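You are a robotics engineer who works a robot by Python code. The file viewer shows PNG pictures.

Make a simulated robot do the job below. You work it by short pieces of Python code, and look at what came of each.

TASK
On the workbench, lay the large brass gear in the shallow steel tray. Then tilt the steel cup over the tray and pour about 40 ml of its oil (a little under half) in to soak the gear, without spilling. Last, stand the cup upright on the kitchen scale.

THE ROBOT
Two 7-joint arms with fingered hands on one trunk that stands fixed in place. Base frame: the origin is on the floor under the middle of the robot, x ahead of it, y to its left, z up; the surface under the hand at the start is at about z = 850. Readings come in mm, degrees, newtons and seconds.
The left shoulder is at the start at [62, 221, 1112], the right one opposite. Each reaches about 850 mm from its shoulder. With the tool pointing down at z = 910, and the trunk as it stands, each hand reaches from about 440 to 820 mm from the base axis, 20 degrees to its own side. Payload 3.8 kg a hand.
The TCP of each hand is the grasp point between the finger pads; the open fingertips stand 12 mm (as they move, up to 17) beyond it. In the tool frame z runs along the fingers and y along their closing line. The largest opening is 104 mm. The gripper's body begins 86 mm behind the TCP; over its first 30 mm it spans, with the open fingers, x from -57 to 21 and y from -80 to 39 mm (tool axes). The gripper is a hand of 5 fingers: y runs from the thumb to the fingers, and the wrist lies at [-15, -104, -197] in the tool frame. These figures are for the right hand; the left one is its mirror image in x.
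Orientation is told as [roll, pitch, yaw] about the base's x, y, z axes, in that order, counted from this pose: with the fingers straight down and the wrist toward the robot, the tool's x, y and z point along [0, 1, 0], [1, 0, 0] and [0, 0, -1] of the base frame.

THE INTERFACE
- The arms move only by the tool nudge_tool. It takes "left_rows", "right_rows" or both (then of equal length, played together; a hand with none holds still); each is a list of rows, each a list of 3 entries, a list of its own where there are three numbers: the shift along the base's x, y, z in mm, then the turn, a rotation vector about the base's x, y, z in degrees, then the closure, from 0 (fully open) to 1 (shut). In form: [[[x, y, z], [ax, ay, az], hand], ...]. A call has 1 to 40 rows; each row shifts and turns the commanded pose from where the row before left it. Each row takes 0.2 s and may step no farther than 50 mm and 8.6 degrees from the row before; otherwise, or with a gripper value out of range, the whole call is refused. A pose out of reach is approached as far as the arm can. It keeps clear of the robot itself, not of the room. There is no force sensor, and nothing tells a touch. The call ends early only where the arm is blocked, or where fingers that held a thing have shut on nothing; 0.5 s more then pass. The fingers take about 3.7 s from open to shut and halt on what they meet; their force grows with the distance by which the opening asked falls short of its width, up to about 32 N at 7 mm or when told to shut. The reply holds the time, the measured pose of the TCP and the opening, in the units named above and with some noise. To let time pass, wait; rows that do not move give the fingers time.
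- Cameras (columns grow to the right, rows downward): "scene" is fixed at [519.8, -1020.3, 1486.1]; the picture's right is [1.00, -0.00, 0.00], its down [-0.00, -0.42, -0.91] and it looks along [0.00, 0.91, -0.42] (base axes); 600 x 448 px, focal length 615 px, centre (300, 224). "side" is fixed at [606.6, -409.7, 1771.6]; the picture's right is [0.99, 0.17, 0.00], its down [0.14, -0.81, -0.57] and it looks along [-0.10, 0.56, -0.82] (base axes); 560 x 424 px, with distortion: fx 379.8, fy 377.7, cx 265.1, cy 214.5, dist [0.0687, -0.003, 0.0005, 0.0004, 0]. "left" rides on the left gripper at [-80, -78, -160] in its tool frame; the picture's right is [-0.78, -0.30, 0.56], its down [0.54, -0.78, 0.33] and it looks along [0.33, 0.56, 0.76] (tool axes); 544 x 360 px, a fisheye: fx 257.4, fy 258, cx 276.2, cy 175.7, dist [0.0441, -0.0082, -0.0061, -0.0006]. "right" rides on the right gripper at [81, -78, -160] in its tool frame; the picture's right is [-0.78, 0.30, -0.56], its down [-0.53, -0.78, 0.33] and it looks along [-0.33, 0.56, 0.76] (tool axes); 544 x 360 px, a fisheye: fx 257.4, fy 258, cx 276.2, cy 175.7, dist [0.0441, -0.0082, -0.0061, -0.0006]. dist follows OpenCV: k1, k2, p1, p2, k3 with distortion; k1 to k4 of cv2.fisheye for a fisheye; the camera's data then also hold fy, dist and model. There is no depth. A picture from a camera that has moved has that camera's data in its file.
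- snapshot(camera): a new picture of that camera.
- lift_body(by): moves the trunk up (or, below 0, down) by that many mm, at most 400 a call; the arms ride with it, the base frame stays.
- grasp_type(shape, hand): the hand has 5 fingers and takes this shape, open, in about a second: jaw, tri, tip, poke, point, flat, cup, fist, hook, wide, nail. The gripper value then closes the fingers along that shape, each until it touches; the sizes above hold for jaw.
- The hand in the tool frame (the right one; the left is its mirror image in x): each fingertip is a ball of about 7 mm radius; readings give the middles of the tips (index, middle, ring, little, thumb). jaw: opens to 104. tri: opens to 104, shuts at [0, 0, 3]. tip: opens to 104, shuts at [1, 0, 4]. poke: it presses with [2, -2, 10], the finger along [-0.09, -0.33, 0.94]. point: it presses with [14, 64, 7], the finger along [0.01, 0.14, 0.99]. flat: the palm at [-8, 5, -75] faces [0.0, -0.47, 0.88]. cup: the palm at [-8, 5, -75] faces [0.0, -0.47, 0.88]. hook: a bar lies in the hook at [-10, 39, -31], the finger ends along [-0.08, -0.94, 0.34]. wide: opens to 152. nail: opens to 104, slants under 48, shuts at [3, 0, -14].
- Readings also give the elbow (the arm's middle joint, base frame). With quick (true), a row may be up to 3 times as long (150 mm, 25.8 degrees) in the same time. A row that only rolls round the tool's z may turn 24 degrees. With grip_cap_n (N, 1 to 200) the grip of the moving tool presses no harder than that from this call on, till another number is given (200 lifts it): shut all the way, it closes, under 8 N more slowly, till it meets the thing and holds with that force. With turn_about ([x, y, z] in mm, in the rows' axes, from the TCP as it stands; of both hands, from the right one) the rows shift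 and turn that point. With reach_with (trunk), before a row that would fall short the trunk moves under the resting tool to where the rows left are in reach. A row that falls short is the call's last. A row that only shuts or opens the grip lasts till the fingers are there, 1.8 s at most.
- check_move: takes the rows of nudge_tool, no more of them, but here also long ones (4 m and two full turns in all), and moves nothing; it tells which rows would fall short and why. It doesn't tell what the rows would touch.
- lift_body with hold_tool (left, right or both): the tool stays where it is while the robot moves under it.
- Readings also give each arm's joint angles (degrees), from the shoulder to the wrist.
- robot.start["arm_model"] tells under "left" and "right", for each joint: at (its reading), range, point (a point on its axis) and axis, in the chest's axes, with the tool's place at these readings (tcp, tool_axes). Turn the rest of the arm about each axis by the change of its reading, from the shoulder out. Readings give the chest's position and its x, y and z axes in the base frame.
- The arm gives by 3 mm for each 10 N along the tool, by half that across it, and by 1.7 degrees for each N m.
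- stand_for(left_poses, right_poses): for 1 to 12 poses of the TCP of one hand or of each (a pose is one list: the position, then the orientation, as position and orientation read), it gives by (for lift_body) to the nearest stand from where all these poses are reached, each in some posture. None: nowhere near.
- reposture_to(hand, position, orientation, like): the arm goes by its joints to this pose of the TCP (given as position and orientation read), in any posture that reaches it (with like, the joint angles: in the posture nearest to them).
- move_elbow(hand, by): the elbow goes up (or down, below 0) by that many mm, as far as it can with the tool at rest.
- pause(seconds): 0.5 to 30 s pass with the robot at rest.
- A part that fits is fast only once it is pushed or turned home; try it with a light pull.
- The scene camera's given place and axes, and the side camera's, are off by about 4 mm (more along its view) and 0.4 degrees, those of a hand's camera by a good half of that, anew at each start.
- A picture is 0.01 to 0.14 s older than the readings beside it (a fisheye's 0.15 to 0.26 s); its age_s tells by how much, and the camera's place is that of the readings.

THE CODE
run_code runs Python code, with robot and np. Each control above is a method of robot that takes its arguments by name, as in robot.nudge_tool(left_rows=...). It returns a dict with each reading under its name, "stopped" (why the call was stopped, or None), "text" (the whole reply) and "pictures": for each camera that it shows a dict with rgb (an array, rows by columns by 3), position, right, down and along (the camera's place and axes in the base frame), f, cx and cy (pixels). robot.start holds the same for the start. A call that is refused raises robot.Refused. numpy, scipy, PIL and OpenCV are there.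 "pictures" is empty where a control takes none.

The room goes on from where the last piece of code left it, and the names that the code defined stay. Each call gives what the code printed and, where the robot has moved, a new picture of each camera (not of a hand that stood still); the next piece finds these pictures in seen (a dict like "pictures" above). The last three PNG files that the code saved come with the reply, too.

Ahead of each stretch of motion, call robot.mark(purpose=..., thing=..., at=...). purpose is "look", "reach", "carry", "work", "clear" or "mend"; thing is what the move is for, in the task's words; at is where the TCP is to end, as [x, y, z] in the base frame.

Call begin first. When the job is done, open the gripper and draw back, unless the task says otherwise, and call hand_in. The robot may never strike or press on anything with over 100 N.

Request:
begin()

```text
The code runs in /workdir/runs/start0.
t: 0.0
left_position: [414.5, 255.1, 1149.7]
left_orientation: [0.0, 0.0, 0.0]
left_width: 103.6
left_shape: jaw
left_fingertips: [[-5.8, 58.0, 3.0], [11.5, 59.5, 4.7], [28.5, 59.6, -0.2], [43.0, 57.4, -19.0], [-0.1, -59.5, 1.9]]
left_joint angles: [87.6, 61.8, -27.0, 124.2, 80.7, -115.2, 48.0]
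left_elbow: [212.7, 473.0, 1104.7]
right_position: [563.5, -142.2, 1138.8]
right_orientation: [0.0, -0.1, 0.0]
right_width: 103.8
right_shape: jaw
right_fingertips: [[6.2, 58.2, 3.2], [-11.3, 58.6, 3.5], [-28.2, 58.6, -0.2], [-42.3, 57.1, -18.7], [-0.1, -59.1, 2.3]]
right_joint angles: [104.5, 37.4, -57.1, 95.8, -115.0, 102.8, -131.9]
right_elbow: [307.2, -380.3, 1145.4]
trunk travel left (down, up): [-193.0, 263.0]
chest position: [22.6, -1.4, 1119.2]
chest axes: [[0.9835, -0.0004, -0.181], [0.0004, 1.0, 0.0], [0.181, 0.0, 0.9835]]
at 0 s; pictures: scene, right, left, side
```

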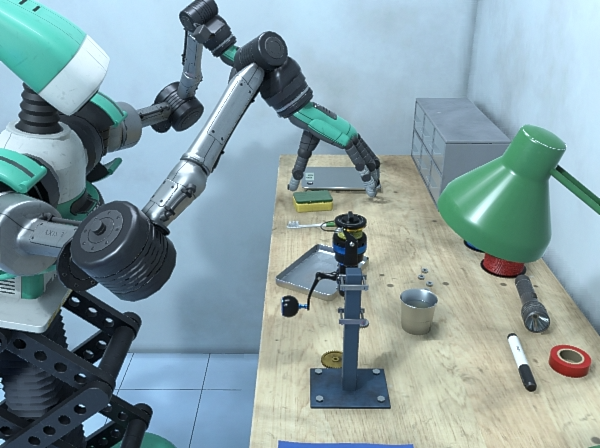

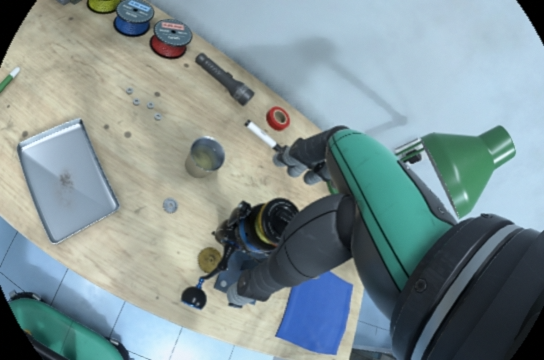

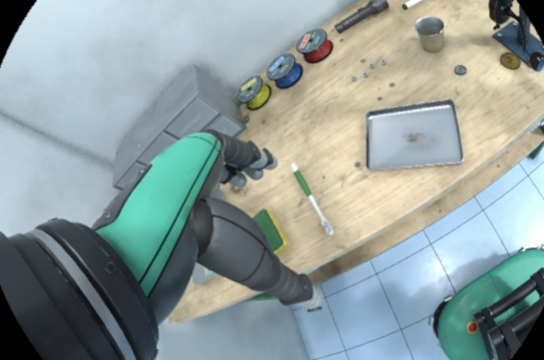

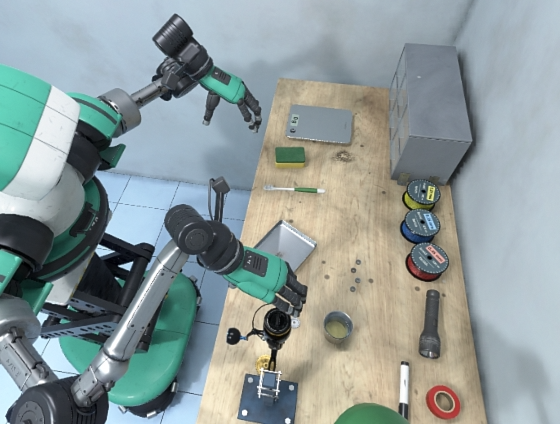

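```python
import cv2, json
from PIL import Image
S=robot.start
print(S.keys())
for k,p in S['pictures'].items():
    print(k,{a:(b if a!='rgb' else b.shape) for a,b in p.items()})
print(S['arm_model'])
def up(p,name,box=None,s=3):
    im=p['rgb'] if isinstance(p,dict) else p
    if box: im=im[box[1]:box[3],box[0]:box[2]]
    im=cv2.resize(im,None,fx=s,fy=s,interpolation=cv2.INTER_CUBIC)
    Image.fromarray(im).save(name)
P0=S['pictures']
up(P0['scene'],'a.png',(240,80,600,448),3)
up(P0['side'],'b.png',(190,40,500,424),3)
up(P0['right'],'c.png',(0,0,380,360),3)
```

```text
dict_keys(['stopped', 'text', 't', 'left_position', 'left_orientation', 'left_width', 'left_shape', 'left_fingertips', 'left_joint angles', 'left_elbow', 'right_position', 'right_orientation', 'right_width', 'right_shape', 'right_fingertips', 'right_joint angles', 'right_elbow', 'trunk travel left (down, up)', 'chest position', 'chest axes', 'pictures', 'arm_model'])
scene {'position': array([  519.8, -1020.3,  1486.1]), 'right': array([ 1.e+00, -5.e-04,  0.e+00]), 'down': array([-2.000e-04, -4.235e-01, -9.059e-01]), 'along': array([ 4.000e-04,  9.059e-01, -4.235e-01]), 'f': 615.4, 'cx': 300.0, 'cy': 224.0, 'age_s': 0.091, 'rgb': (448, 600, 3)}
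right {'position': array([ 485.5,  -62.2, 1299. ]), 'right': array([ 0.2964, -0.7758,  0.5571]), 'down': array([-0.7781, -0.5344, -0.3303]), 'along': array([ 0.554 , -0.3356, -0.762 ]), 'f': 257.4, 'cx': 276.2, 'cy': 175.7, 'fy': 258.0, 'dist': array([ 0.0441, -0.0082, -0.0061, -0.0006]), 'model': 'fisheye', 'age_s': 0.2, 'rgb': (360, 544, 3)}
left {'position': array([ 334.3,  175.1, 1309. ]), 'right': array([-0.2972, -0.7759, -0.5565]), 'down': array([-0.776 ,  0.5359, -0.3327]), 'along': array([ 0.5563,  0.333 , -0.7614]), 'f': 257.4, 'cx': 276.2, 'cy': 175.7, 'fy': 258.0, 'dist': array([ 0.0441, -0.0082, -0.0061, -0.0006]), 'model': 'fisheye', 'age_s': 0.191, 'rgb': (360, 544, 3)}
side {'position': array([ 606.6, -409.7, 1771.6]), 'right': array([0.986 , 0.1668, 0.    ]), 'down': array([ 0.1368, -0.8085, -0.5724]), 'along': array([-0.0955,  0.5644, -0.8199]), 'f': 379.8, 'cx': 265.1, 'cy': 214.5, 'fy': 377.7, 'dist': array([ 0.0687, -0.003 ,  0.0005,  0.0004,  0.    ]), 'model': 'radial', 'age_s': 0.067, 'rgb': (424, 560, 3)}
{'left': {'at': [87.64, 61.85, -27.01, 124.18, 80.7, -115.17, 48.0], 'range': [[-66.0, 170.0], [-23.0, 147.0], [-147.0, 147.0], [2.0, 144.0], [-164.0, 164.0], [-115.0, 115.0], [-172.0, 172.0]], 'point': [[39.6, 152.0, 0.2], [39.6, 221.1, 0.2], [80.9, 298.3, -1.5], [190.2, 472.2, 20.5], [219.1, 419.6, 111.5], [240.6, 269.6, 275.1], [281.1, 269.6, 237.9]], 'axis': [[0.0, -1.0, 0.0], [0.0409, 0.0, 0.9992], [-0.4714, -0.8817, 0.0192], [0.7663, -0.4203, -0.4859], [-0.0963, 0.6727, -0.7336], [-0.503, -0.6689, -0.5473], [-0.7364, 0.0002, 0.6765]], 'slides': [False, False, False, False, False, False, False], 'tcp': [379.0, 254.5, 100.0], 'tool_axes': [[0.0004, 1.0, 0.0001], [0.9835, -0.0004, 0.181], [0.181, 0.0001, -0.9835]]}, 'right': {'at': [104.47, 37.42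, -57.11, 95.84, -114.97, 102.8, -131.94], 'range': [[-66.0, 170.0], [-23.0, 147.0], [-147.0, 147.0], [2.0, 144.0], [-164.0, 164.0], [-115.0, 115.0], [-172.0, 172.0]], 'point': [[39.6, -152.1, 0.2], [39.6, -221.1, 0.2], [107.0, -274.4, 17.6], [274.8, -378.9, 77.6], [327.7, -318.6, 151.5], [389.7, -156.9, 292.0], [430.2, -156.9, 254.7]], 'axis': [[0.0, -1.0, 0.0], [0.2502, 0.0, -0.9682], [0.769, -0.6076, 0.1987], [-0.5296, -0.4313, 0.7304], [0.2781, 0.7252, 0.6299], [-0.503, 0.6686, -0.5477], [0.7364, -0.0003, -0.6766]], 'slides': [False, False, False, False, False, False, False], 'tcp': [528.1, -141.9, 116.9], 'tool_axes': [[0.0004, 1.0, 0.0], [0.9835, -0.0004, 0.181], [0.181, -0.0001, -0.9835]]}}
at 0 s; pictures: a.png, b.png, c.png
```

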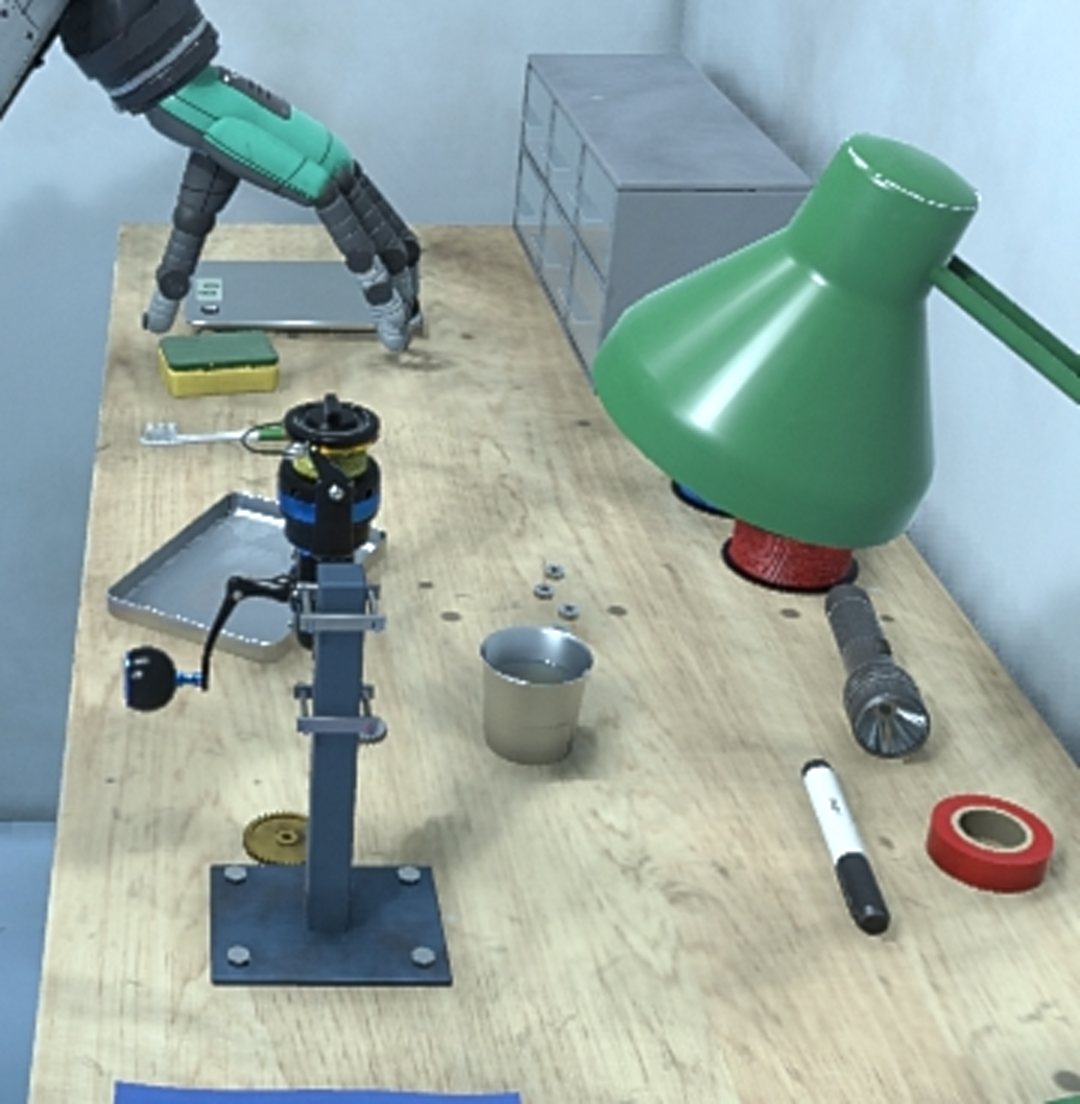

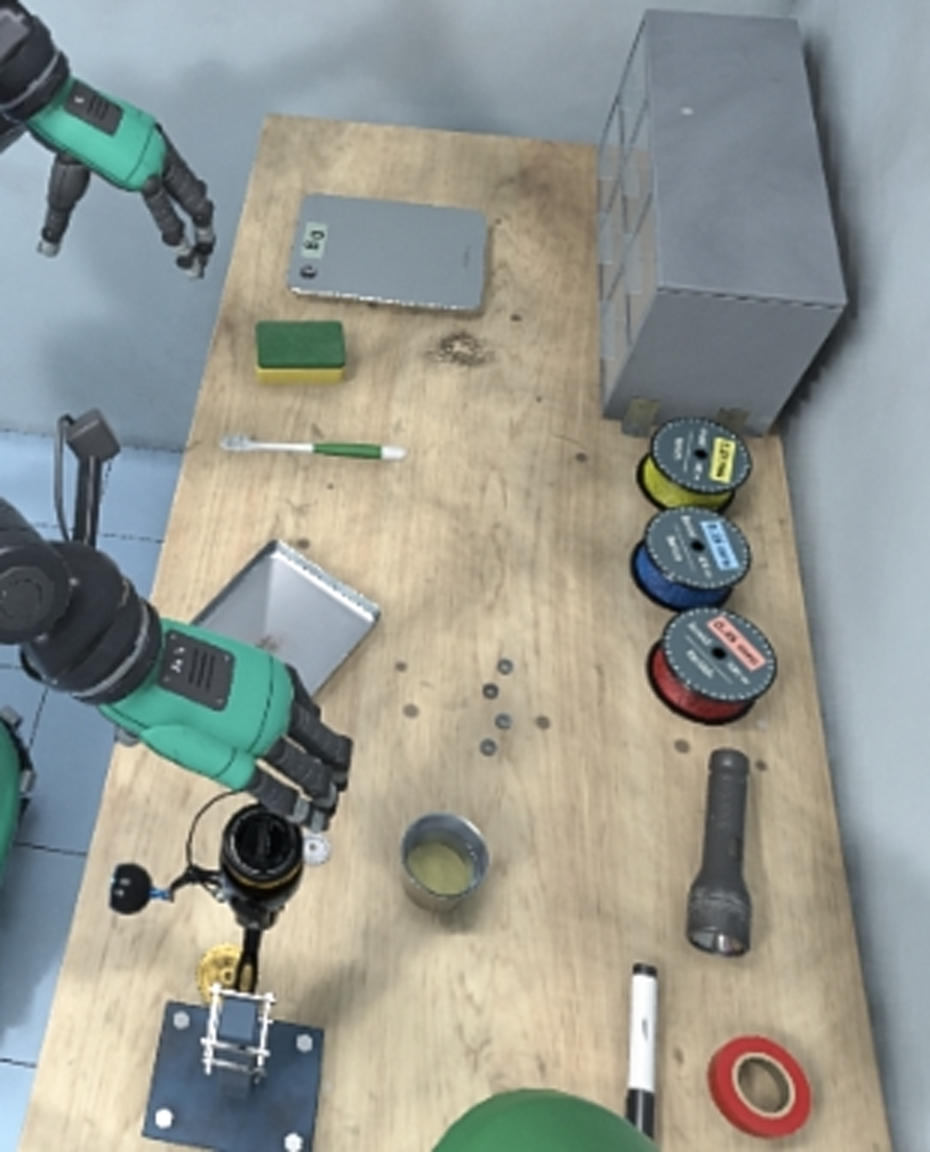

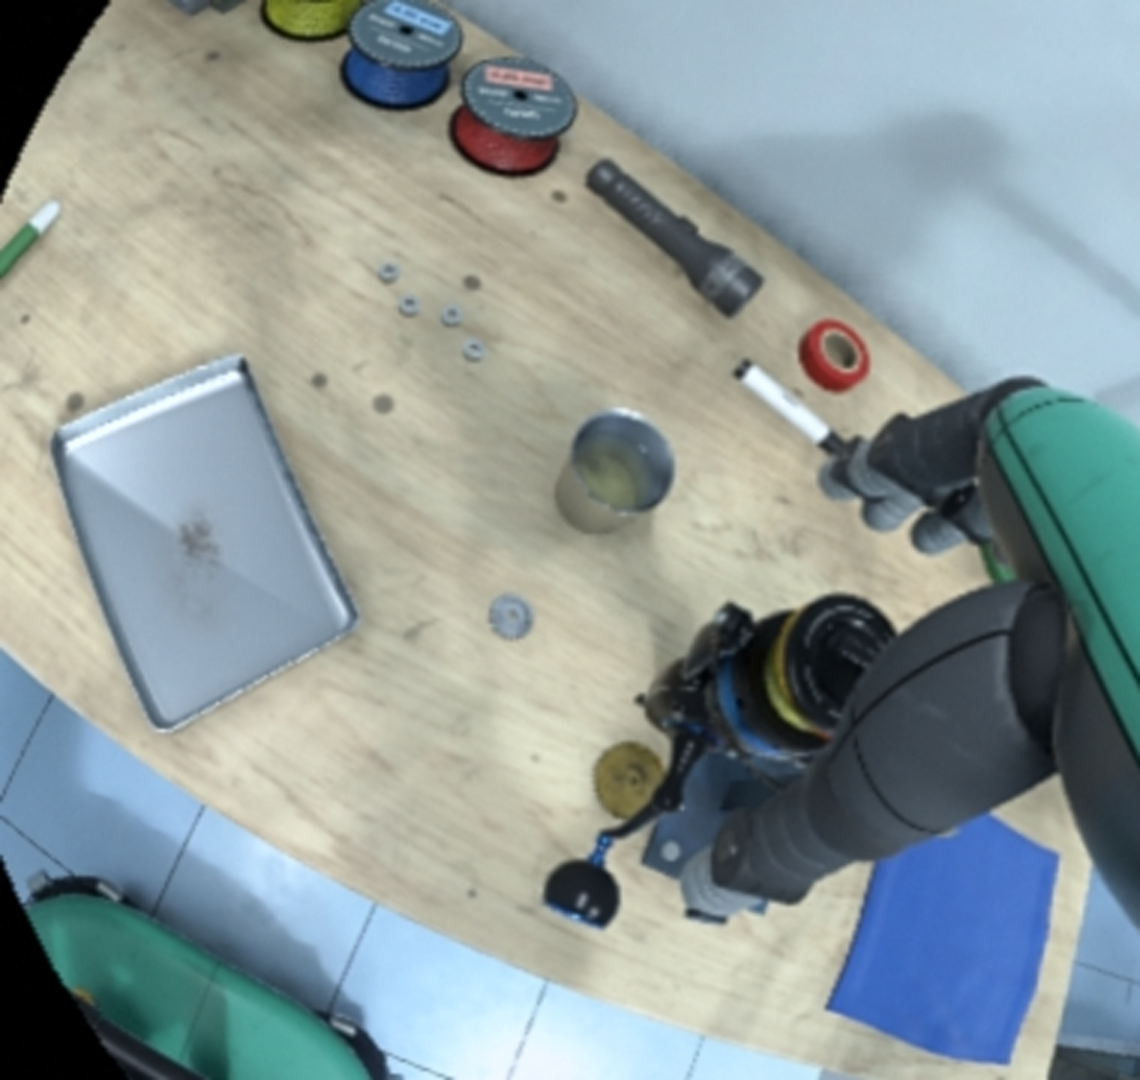

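```python
from scipy.spatial.transform import Rotation as Rot
from scipy.optimize import least_squares
np.set_printoptions(precision=1,suppress=True,linewidth=160)
def Kof(p): return np.array([[p['f'],0,p['cx']],[0,p.get('fy',p['f']),p['cy']],[0,0,1.]])
def Rc(p): return np.array([p['right'],p['down'],p['along']],float)
def ray(p,uv):
    uv=np.array(uv,float).reshape(-1,1,2)
    m=p.get('model')
    if m=='fisheye': n=cv2.fisheye.undistortPoints(uv,Kof(p),np.array(p['dist'],float))
    elif m: n=cv2.undistortPoints(uv,Kof(p),np.array(p['dist'],float))
    else: n=cv2.undistortPoints(uv,Kof(p),None)
    n=n.reshape(-1,2); d=np.c_[n,np.ones(len(n))]@Rc(p)
    d/=np.linalg.norm(d,axis=1)[:,None]
    return d if len(d)>1 else d[0]
def proj(p,X):
    X=np.array(X,float); one=X.ndim==1; X=X.reshape(-1,3)
    c=(X-p['position'])@Rc(p).T
    m=p.get('model'); K=Kof(p)
    if m=='fisheye':
        r=np.hypot(c[:,0],c[:,1])+1e-9; th=np.arctan2(r,c[:,2]); k=p['dist']
        td=th*(1+k[0]*th**2+k[1]*th**4+k[2]*th**6+k[3]*th**8)
        n=c[:,:2]*(td/r)[:,None]
    else:
        n=c[:,:2]/c[:,2:]
        if m:
            k1,k2,p1,p2,k3=p['dist']; x,y=n.T; r2=x*x+y*y; g=1+k1*r2+k2*r2**2+k3*r2**3
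            n=np.c_[x*g+2*p1*x*y+p2*(r2+2*x*x), y*g+p1*(r2+2*y*y)+2*p2*x*y]
    uv=n*[K[0,0],K[1,1]]+[K[0,2],K[1,2]]
    return uv[0] if one else uv
def onz(p,uv,z):
    d=ray(p,uv); o=np.array(p['position'],float)
    if d.ndim==1: return o+d*(z-o[2])/d[2]
    return o+d*((z-o[2])/d[:,2])[:,None]
def tri(*obs):
    A=np.zeros((3,3));b=np.zeros(3)
    for p,uv in obs:
        d=ray(p,uv);M=np.eye(3)-np.outer(d,d);A+=M;b+=M@p['position']
    X=np.linalg.solve(A,b)
    return X,[np.round(proj(p,X)-uv,1) for p,uv in obs]
def snap(c,n=6):
    ims=[]
    for i in range(n):
        r=robot.snapshot(camera=c); p=r['pictures'][c]; ims.append(p['rgb'].astype(float))
    p=dict(p); p['rgb']=np.clip(np.mean(ims,0),0,255).astype(np.uint8); return p
def crop(p,box,s=8,pts=None,lines=None,grid=True,gamma=1):
    im=p['rgb'][box[1]:box[3],box[0]:box[2]]
    if gamma!=1: im=(255*(im/255.)**gamma).astype(np.uint8)
    im=cv2.resize(im,None,fx=s,fy=s,interpolation=cv2.INTER_CUBIC).copy()
    f=lambda uv:(int(round((uv[0]-box[0]+.5)*s)),int(round((uv[1]-box[1]+.5)*s)))
    if grid:
        st=10 if s>=5 else 20
        for u in range((box[0]//st+1)*st,box[2],st):
            x=f((u,0))[0]; cv2.line(im,(x,0),(x,8),(255,0,0),1); cv2.putText(im,str(u),(x-12,20),0,.38,(255,0,0),1)
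        for v in range((box[1]//st+1)*st,box[3],st):
            y=f((0,v))[1]; cv2.line(im,(0,y),(8,y),(255,0,0),1); cv2.putText(im,str(v),(10,y+4),0,.38,(255,0,0),1)
            for u in range((box[0]//st+1)*st,box[2],st): cv2.circle(im,f((u,v)),1,(255,0,0),-1)
    if pts is not None:
        for uv in proj(p,np.array(pts).reshape(-1,3)): cv2.circle(im,f(uv),2,(255,0,255),-1)
    if lines is not None:
        for L in lines:
            q=np.array([f(uv) for uv in proj(p,L)],np.int32); cv2.polylines(im,[q],False,(255,0,255),1,cv2.LINE_AA)
    return im
def save(name,*ims):
    h=max(i.shape[0] for i in ims)
    Image.fromarray(np.hstack([np.pad(i,((0,h-i.shape[0]),(0,4),(0,0))) for i in ims])).save(name)
A={c:snap(c) for c in ['scene','side','left','right']}
for c in A: print(c,A[c]['position'],A[c]['along']*1000)
save('a.png',crop(A['scene'],(270,200,400,420),5),crop(A['side'],(215,295,315,424),8))
save('b.png',crop(A['right'],(150,180,310,320),7,gamma=.7))
save('c.png',crop(A['left'],(400,0,544,110),8,gamma=.8))
```

```text
scene [  519.8 -1020.3  1486.1] [   0.4  905.9 -423.5]
side [ 606.6 -409.7 1771.6] [ -95.5  564.4 -819.9]
left [ 334.3  175.1 1309. ] [ 556.3  333.  -761.4]
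right [ 485.5  -62.2 1299. ] [ 554.  -335.6 -762. ]
at 0 s; pictures: a.png, b.png, c.png
```

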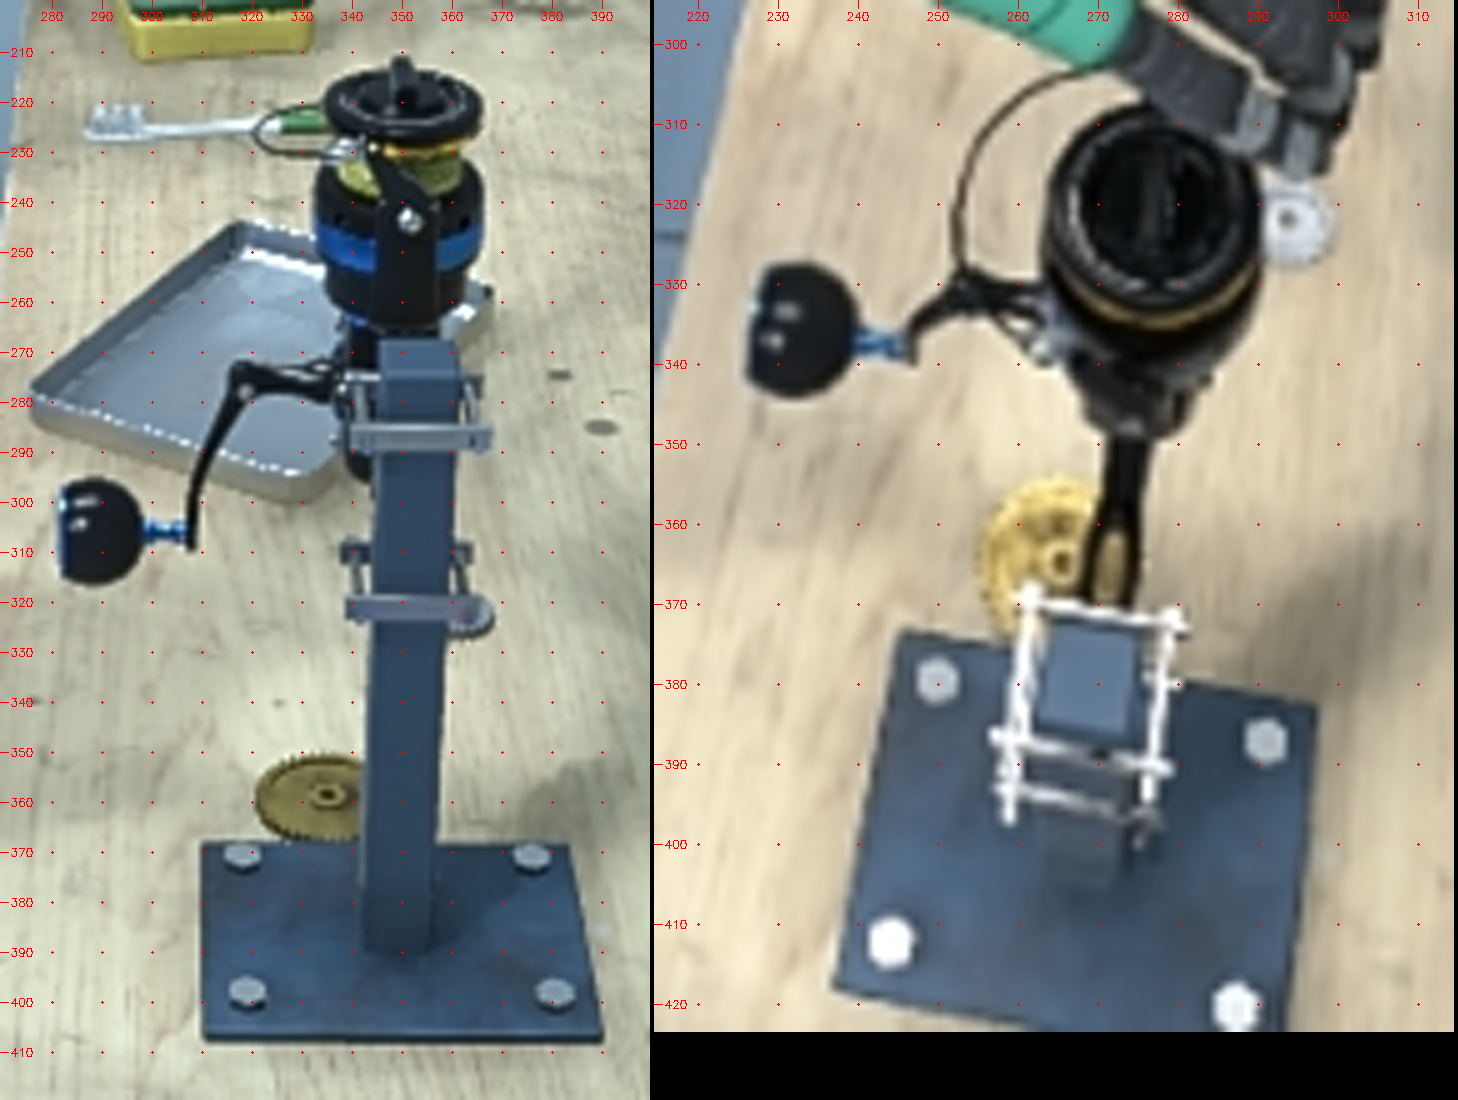

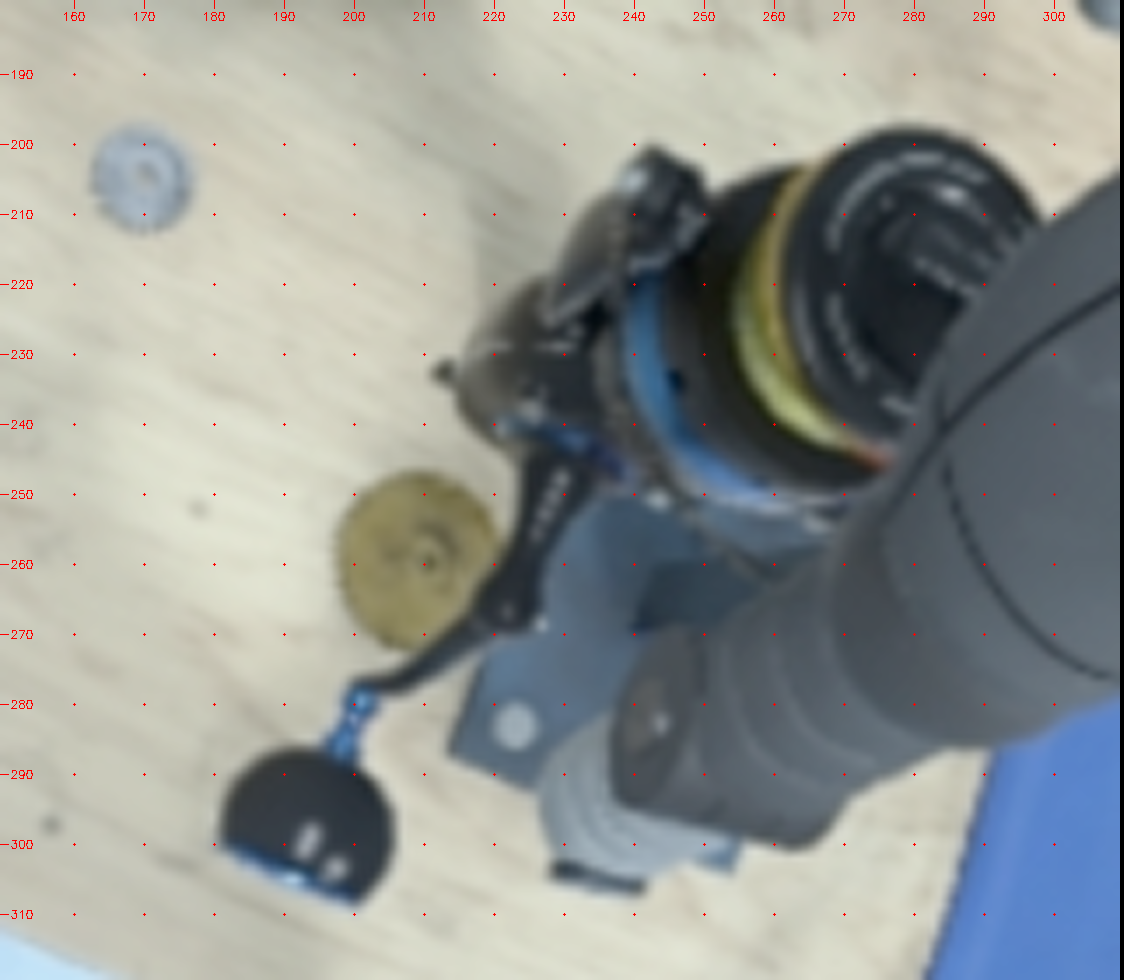

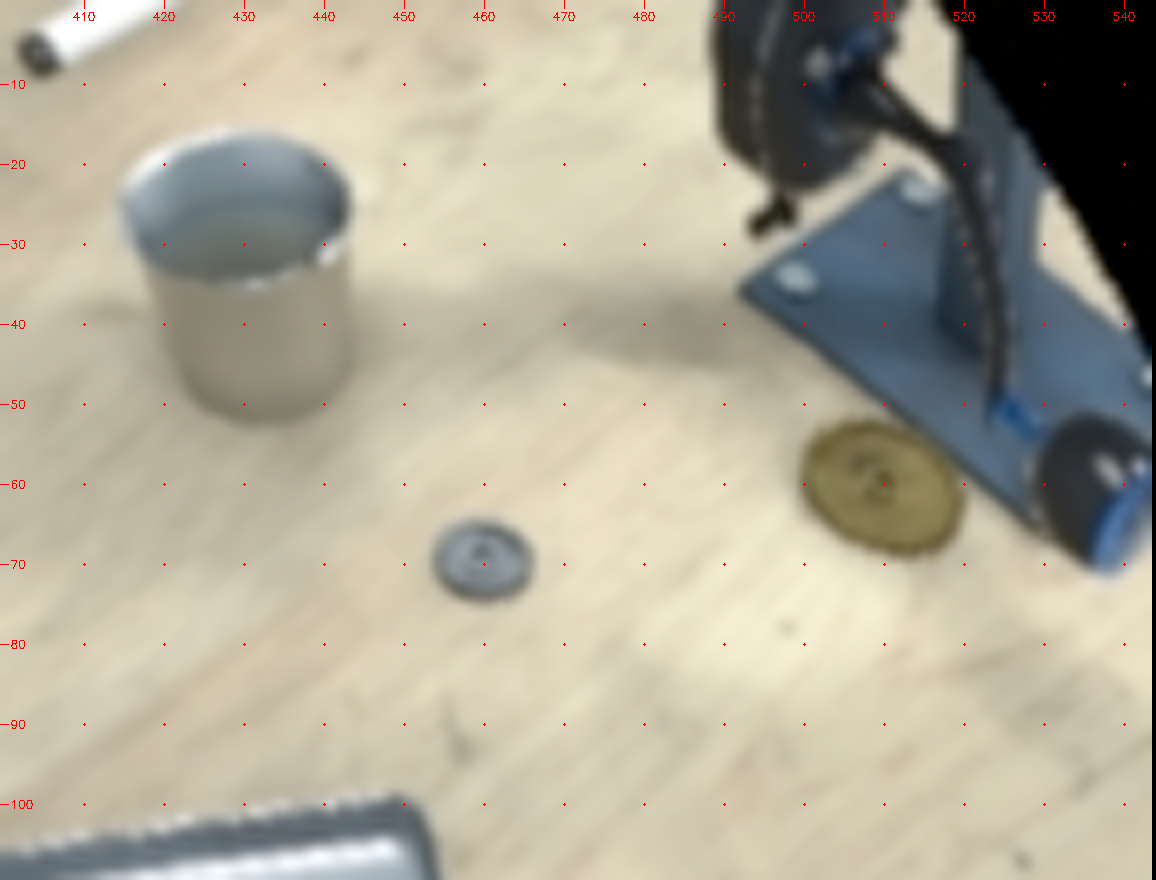

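```python
sc,sd,lf,rt=[A[c] for c in ['scene','side','left','right']]
obs={
'gearhub':dict(scene=(335,358.5),side=(265.7,364.7),right=(210.7,259.3),left=(509.5,59.3)),
'smallhub':dict(side=(293.7,321.8),right=(170.3,204.3),left=(460,68.7)),
'bolt1':dict(scene=(318,370.5),side=(249.8,379.3),right=(223,283.2)),
'bolt2':dict(scene=(376,370.7),side=(291,387.2),left=(499,34)),
'bolt3':dict(scene=(319,397.6),side=(244.1,412.2)),
'bolt4':dict(scene=(380.6,397.8),side=(287.2,420.3),left=(514.3,23.2)),
'knob':dict(scene=(288.3,305.8),side=(232,335.7),right=(193.3,298.3),left=(537,61)),
'reeltop':dict(scene=(350.3,220),side=(277,319.5),right=(284,222)),
'c1':dict(scene=(309.8,368.3),side=(245,373),right=(213.3,287)),
'c2':dict(scene=(383.5,368.3),side=(297.5,382.6),left=(492,35.5)),
'crankelbow':dict(scene=(318,276),side=(253.5,331.5),right=(222,266),left=(519,19)),
'crankend':dict(scene=(307.8,307),side=(246.3,338),right=(201,278),left=(524,50)),
'spot':dict(scene=(325.3,340.2),right=(177.7,252.2),left=(498,78)),
}
for k,o in obs.items():
    print(k,*tri(*[(A[c],uv) for c,uv in o.items()]))
print(tri((rt,(212.5,232.5)),(lf,(494.5,28))))
save('a.png',crop(sc,(365,250,475,345),8),crop(sd,(310,245,385,355),8))
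save('b.png',crop(rt,(0,70,240,255),5))
save('c.png',crop(lf,(320,40,480,185),7))
```

```text
gearhub [ 573.8 -196.7  858.6] [array([-2.4, -0.9]), array([0.8, 1.3]), array([0.2, 1.1]), array([-1.8, -0.3])]
smallhub [621.7 -88.4 864.7] [array([-0.3,  0.3]), array([-0.4,  1.7]), array([-1.6, -0.9])]
bolt1 [ 545.5 -232.1  861.6] [array([-2.1, -0.6]), array([1.5, 0.9]), array([-0.3,  0. ])]
bolt2 [ 635.5 -235.1  863.7] [array([-3.2, -0.7]), array([0.6, 1.9]), array([-1.6, -0.4])]
bolt3 [ 545.4 -295.7  861. ] [array([-2.2, -0.3]), array([1.4, 0.5])]
bolt4 [ 635.3 -298.3  863.6] [array([-3.4, -0.7]), array([0.5, 2. ]), array([-1.6, -0.4])]
knob [ 496.1 -169.6  942.7] [array([-3.1, -0.6]), array([1.2, 1.1]), array([0. , 1.1]), array([-2. , -0.8])]
reeltop [ 591.6 -174.2 1098.7] [array([-3.1, -0.9]), array([1.7, 1.7]), array([-0.8, -1.6])]
c1 [ 532.4 -219.9  856.4] [array([-2.2, -0.7]), array([1.7, 0.9]), array([-0.3,  0.2])]
c2 [ 648.4 -222.7  858. ] [array([-3.7, -0.4]), array([0.4, 2. ]), array([-2.1, -0.8])]
crankelbow [ 544.7 -170.5  999.1] [array([-2.6, -0.7]), array([1.2, 1.1]), array([0.4, 1. ]), array([-1.6, -0.2])]
crankend [ 527.4 -169.6  941.2] [array([-3.4, -1. ]), array([1.1, 1.4]), array([0.6, 0.9]), array([-2.2, -0.3])]
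spot [ 560.3 -141.   852.6] [array([-2.1,  0.2]), array([1.3, 0.8]), array([-2.2, -0.6])]
(array([ 587.1, -153.6,  959.2]), [array([0.1, 2.4]), array([-1.7, -0.6])])
at 0 s; pictures: a.png, b.png, c.png
```

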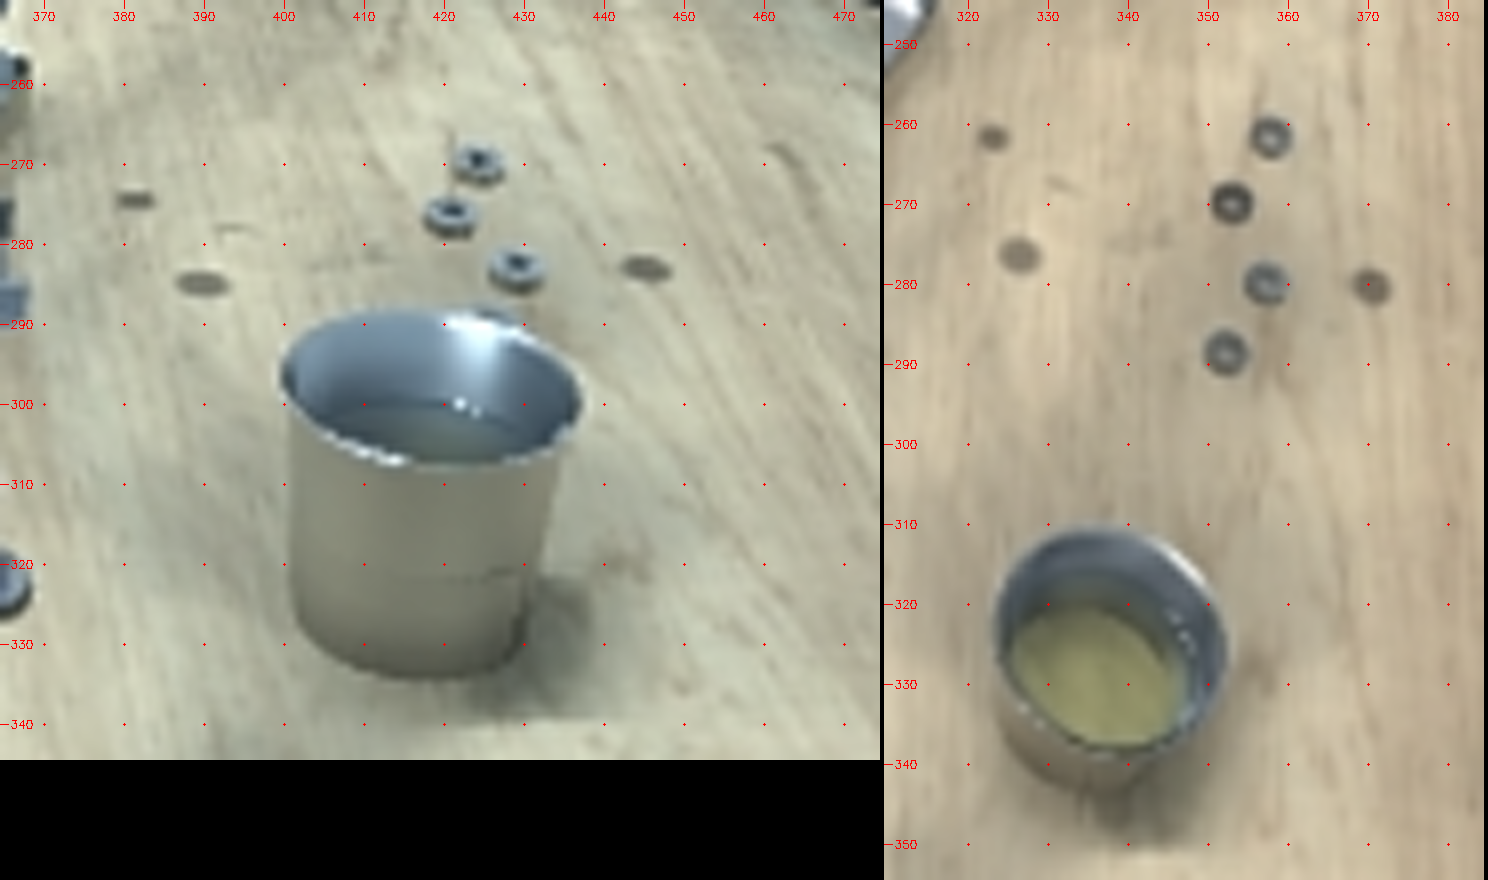

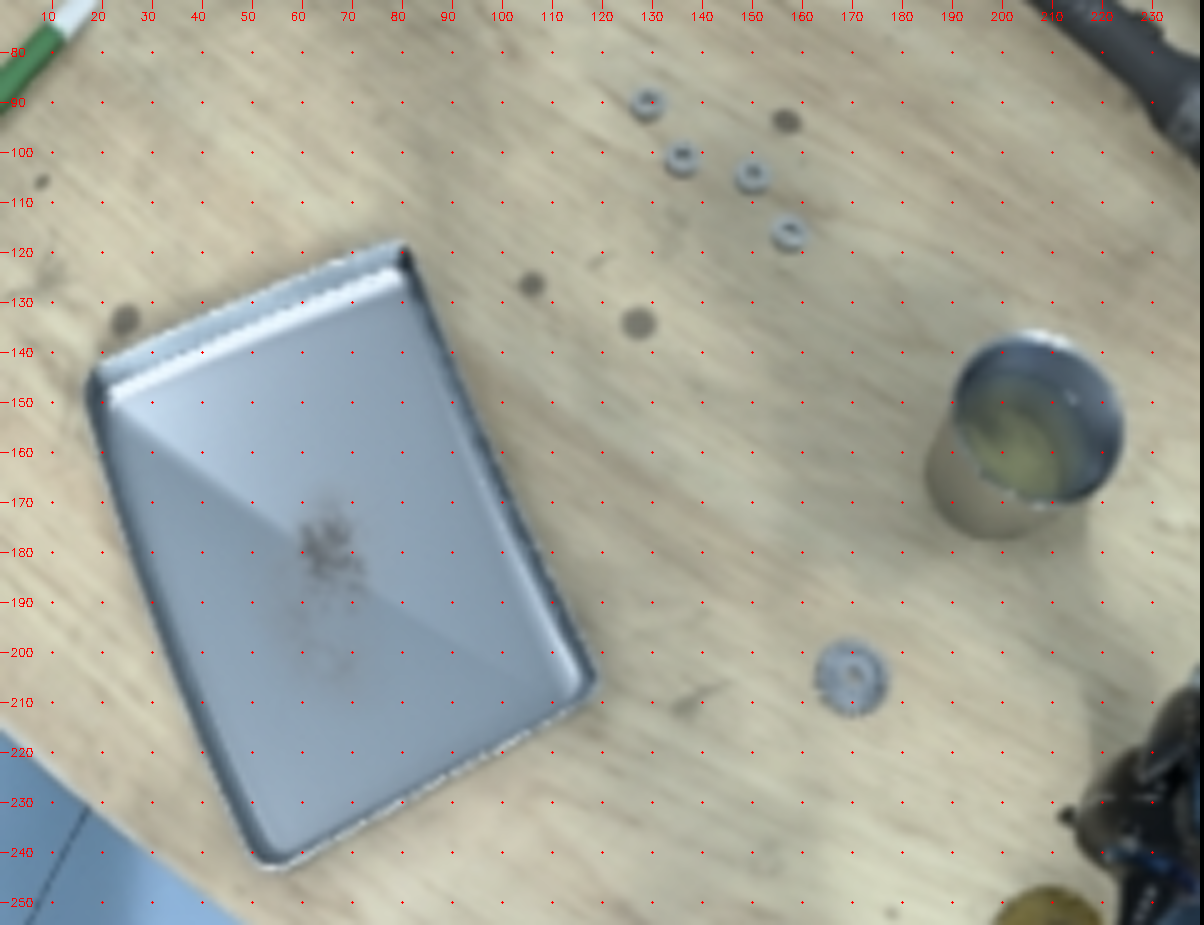

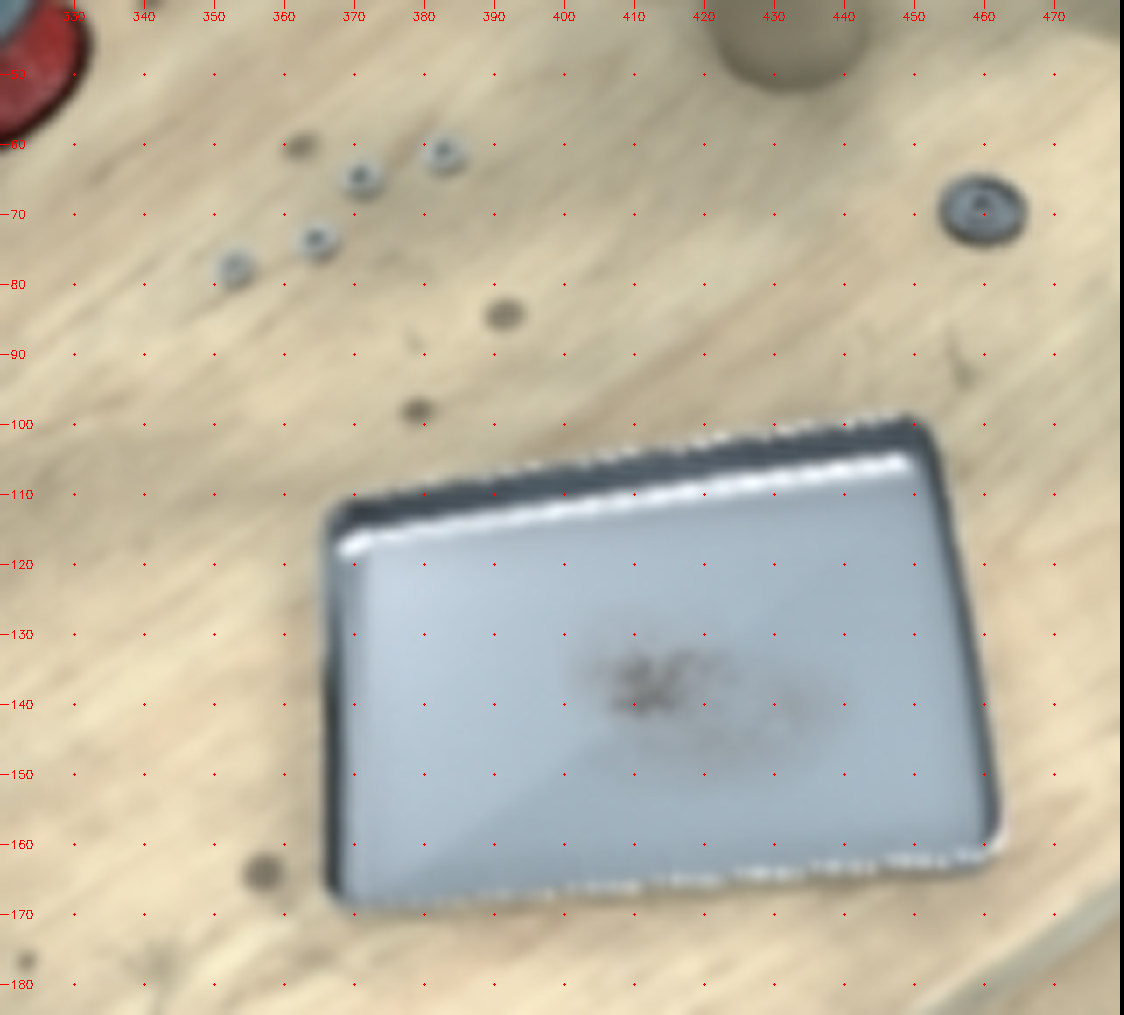

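```python
def R0(): return np.array([[0,1,0],[1,0,0],[0,0,-1.]]).T
def ori2R(o): return Rot.from_euler('xyz',o,degrees=True).as_matrix()@R0()
def R2ori(R): return Rot.from_matrix(R@R0().T).as_euler('xyz',degrees=True)
def tips(r,h): return np.array(r[h+'_fingertips'])@ori2R(r[h+'_orientation']).T+r[h+'_position']
T=np.r_[tips(S,'left'),tips(S,'right')]
save('a.png',crop(sc,(275,140,400,240),7,pts=T),crop(sd,(190,90,280,145),7,pts=T))
save('b.png',crop(sd,(250,95,460,285),6))
save('c.png',crop(lf,(220,20,380,260),5))
```

```text
at 0 s; pictures: a.png, b.png, c.png
```

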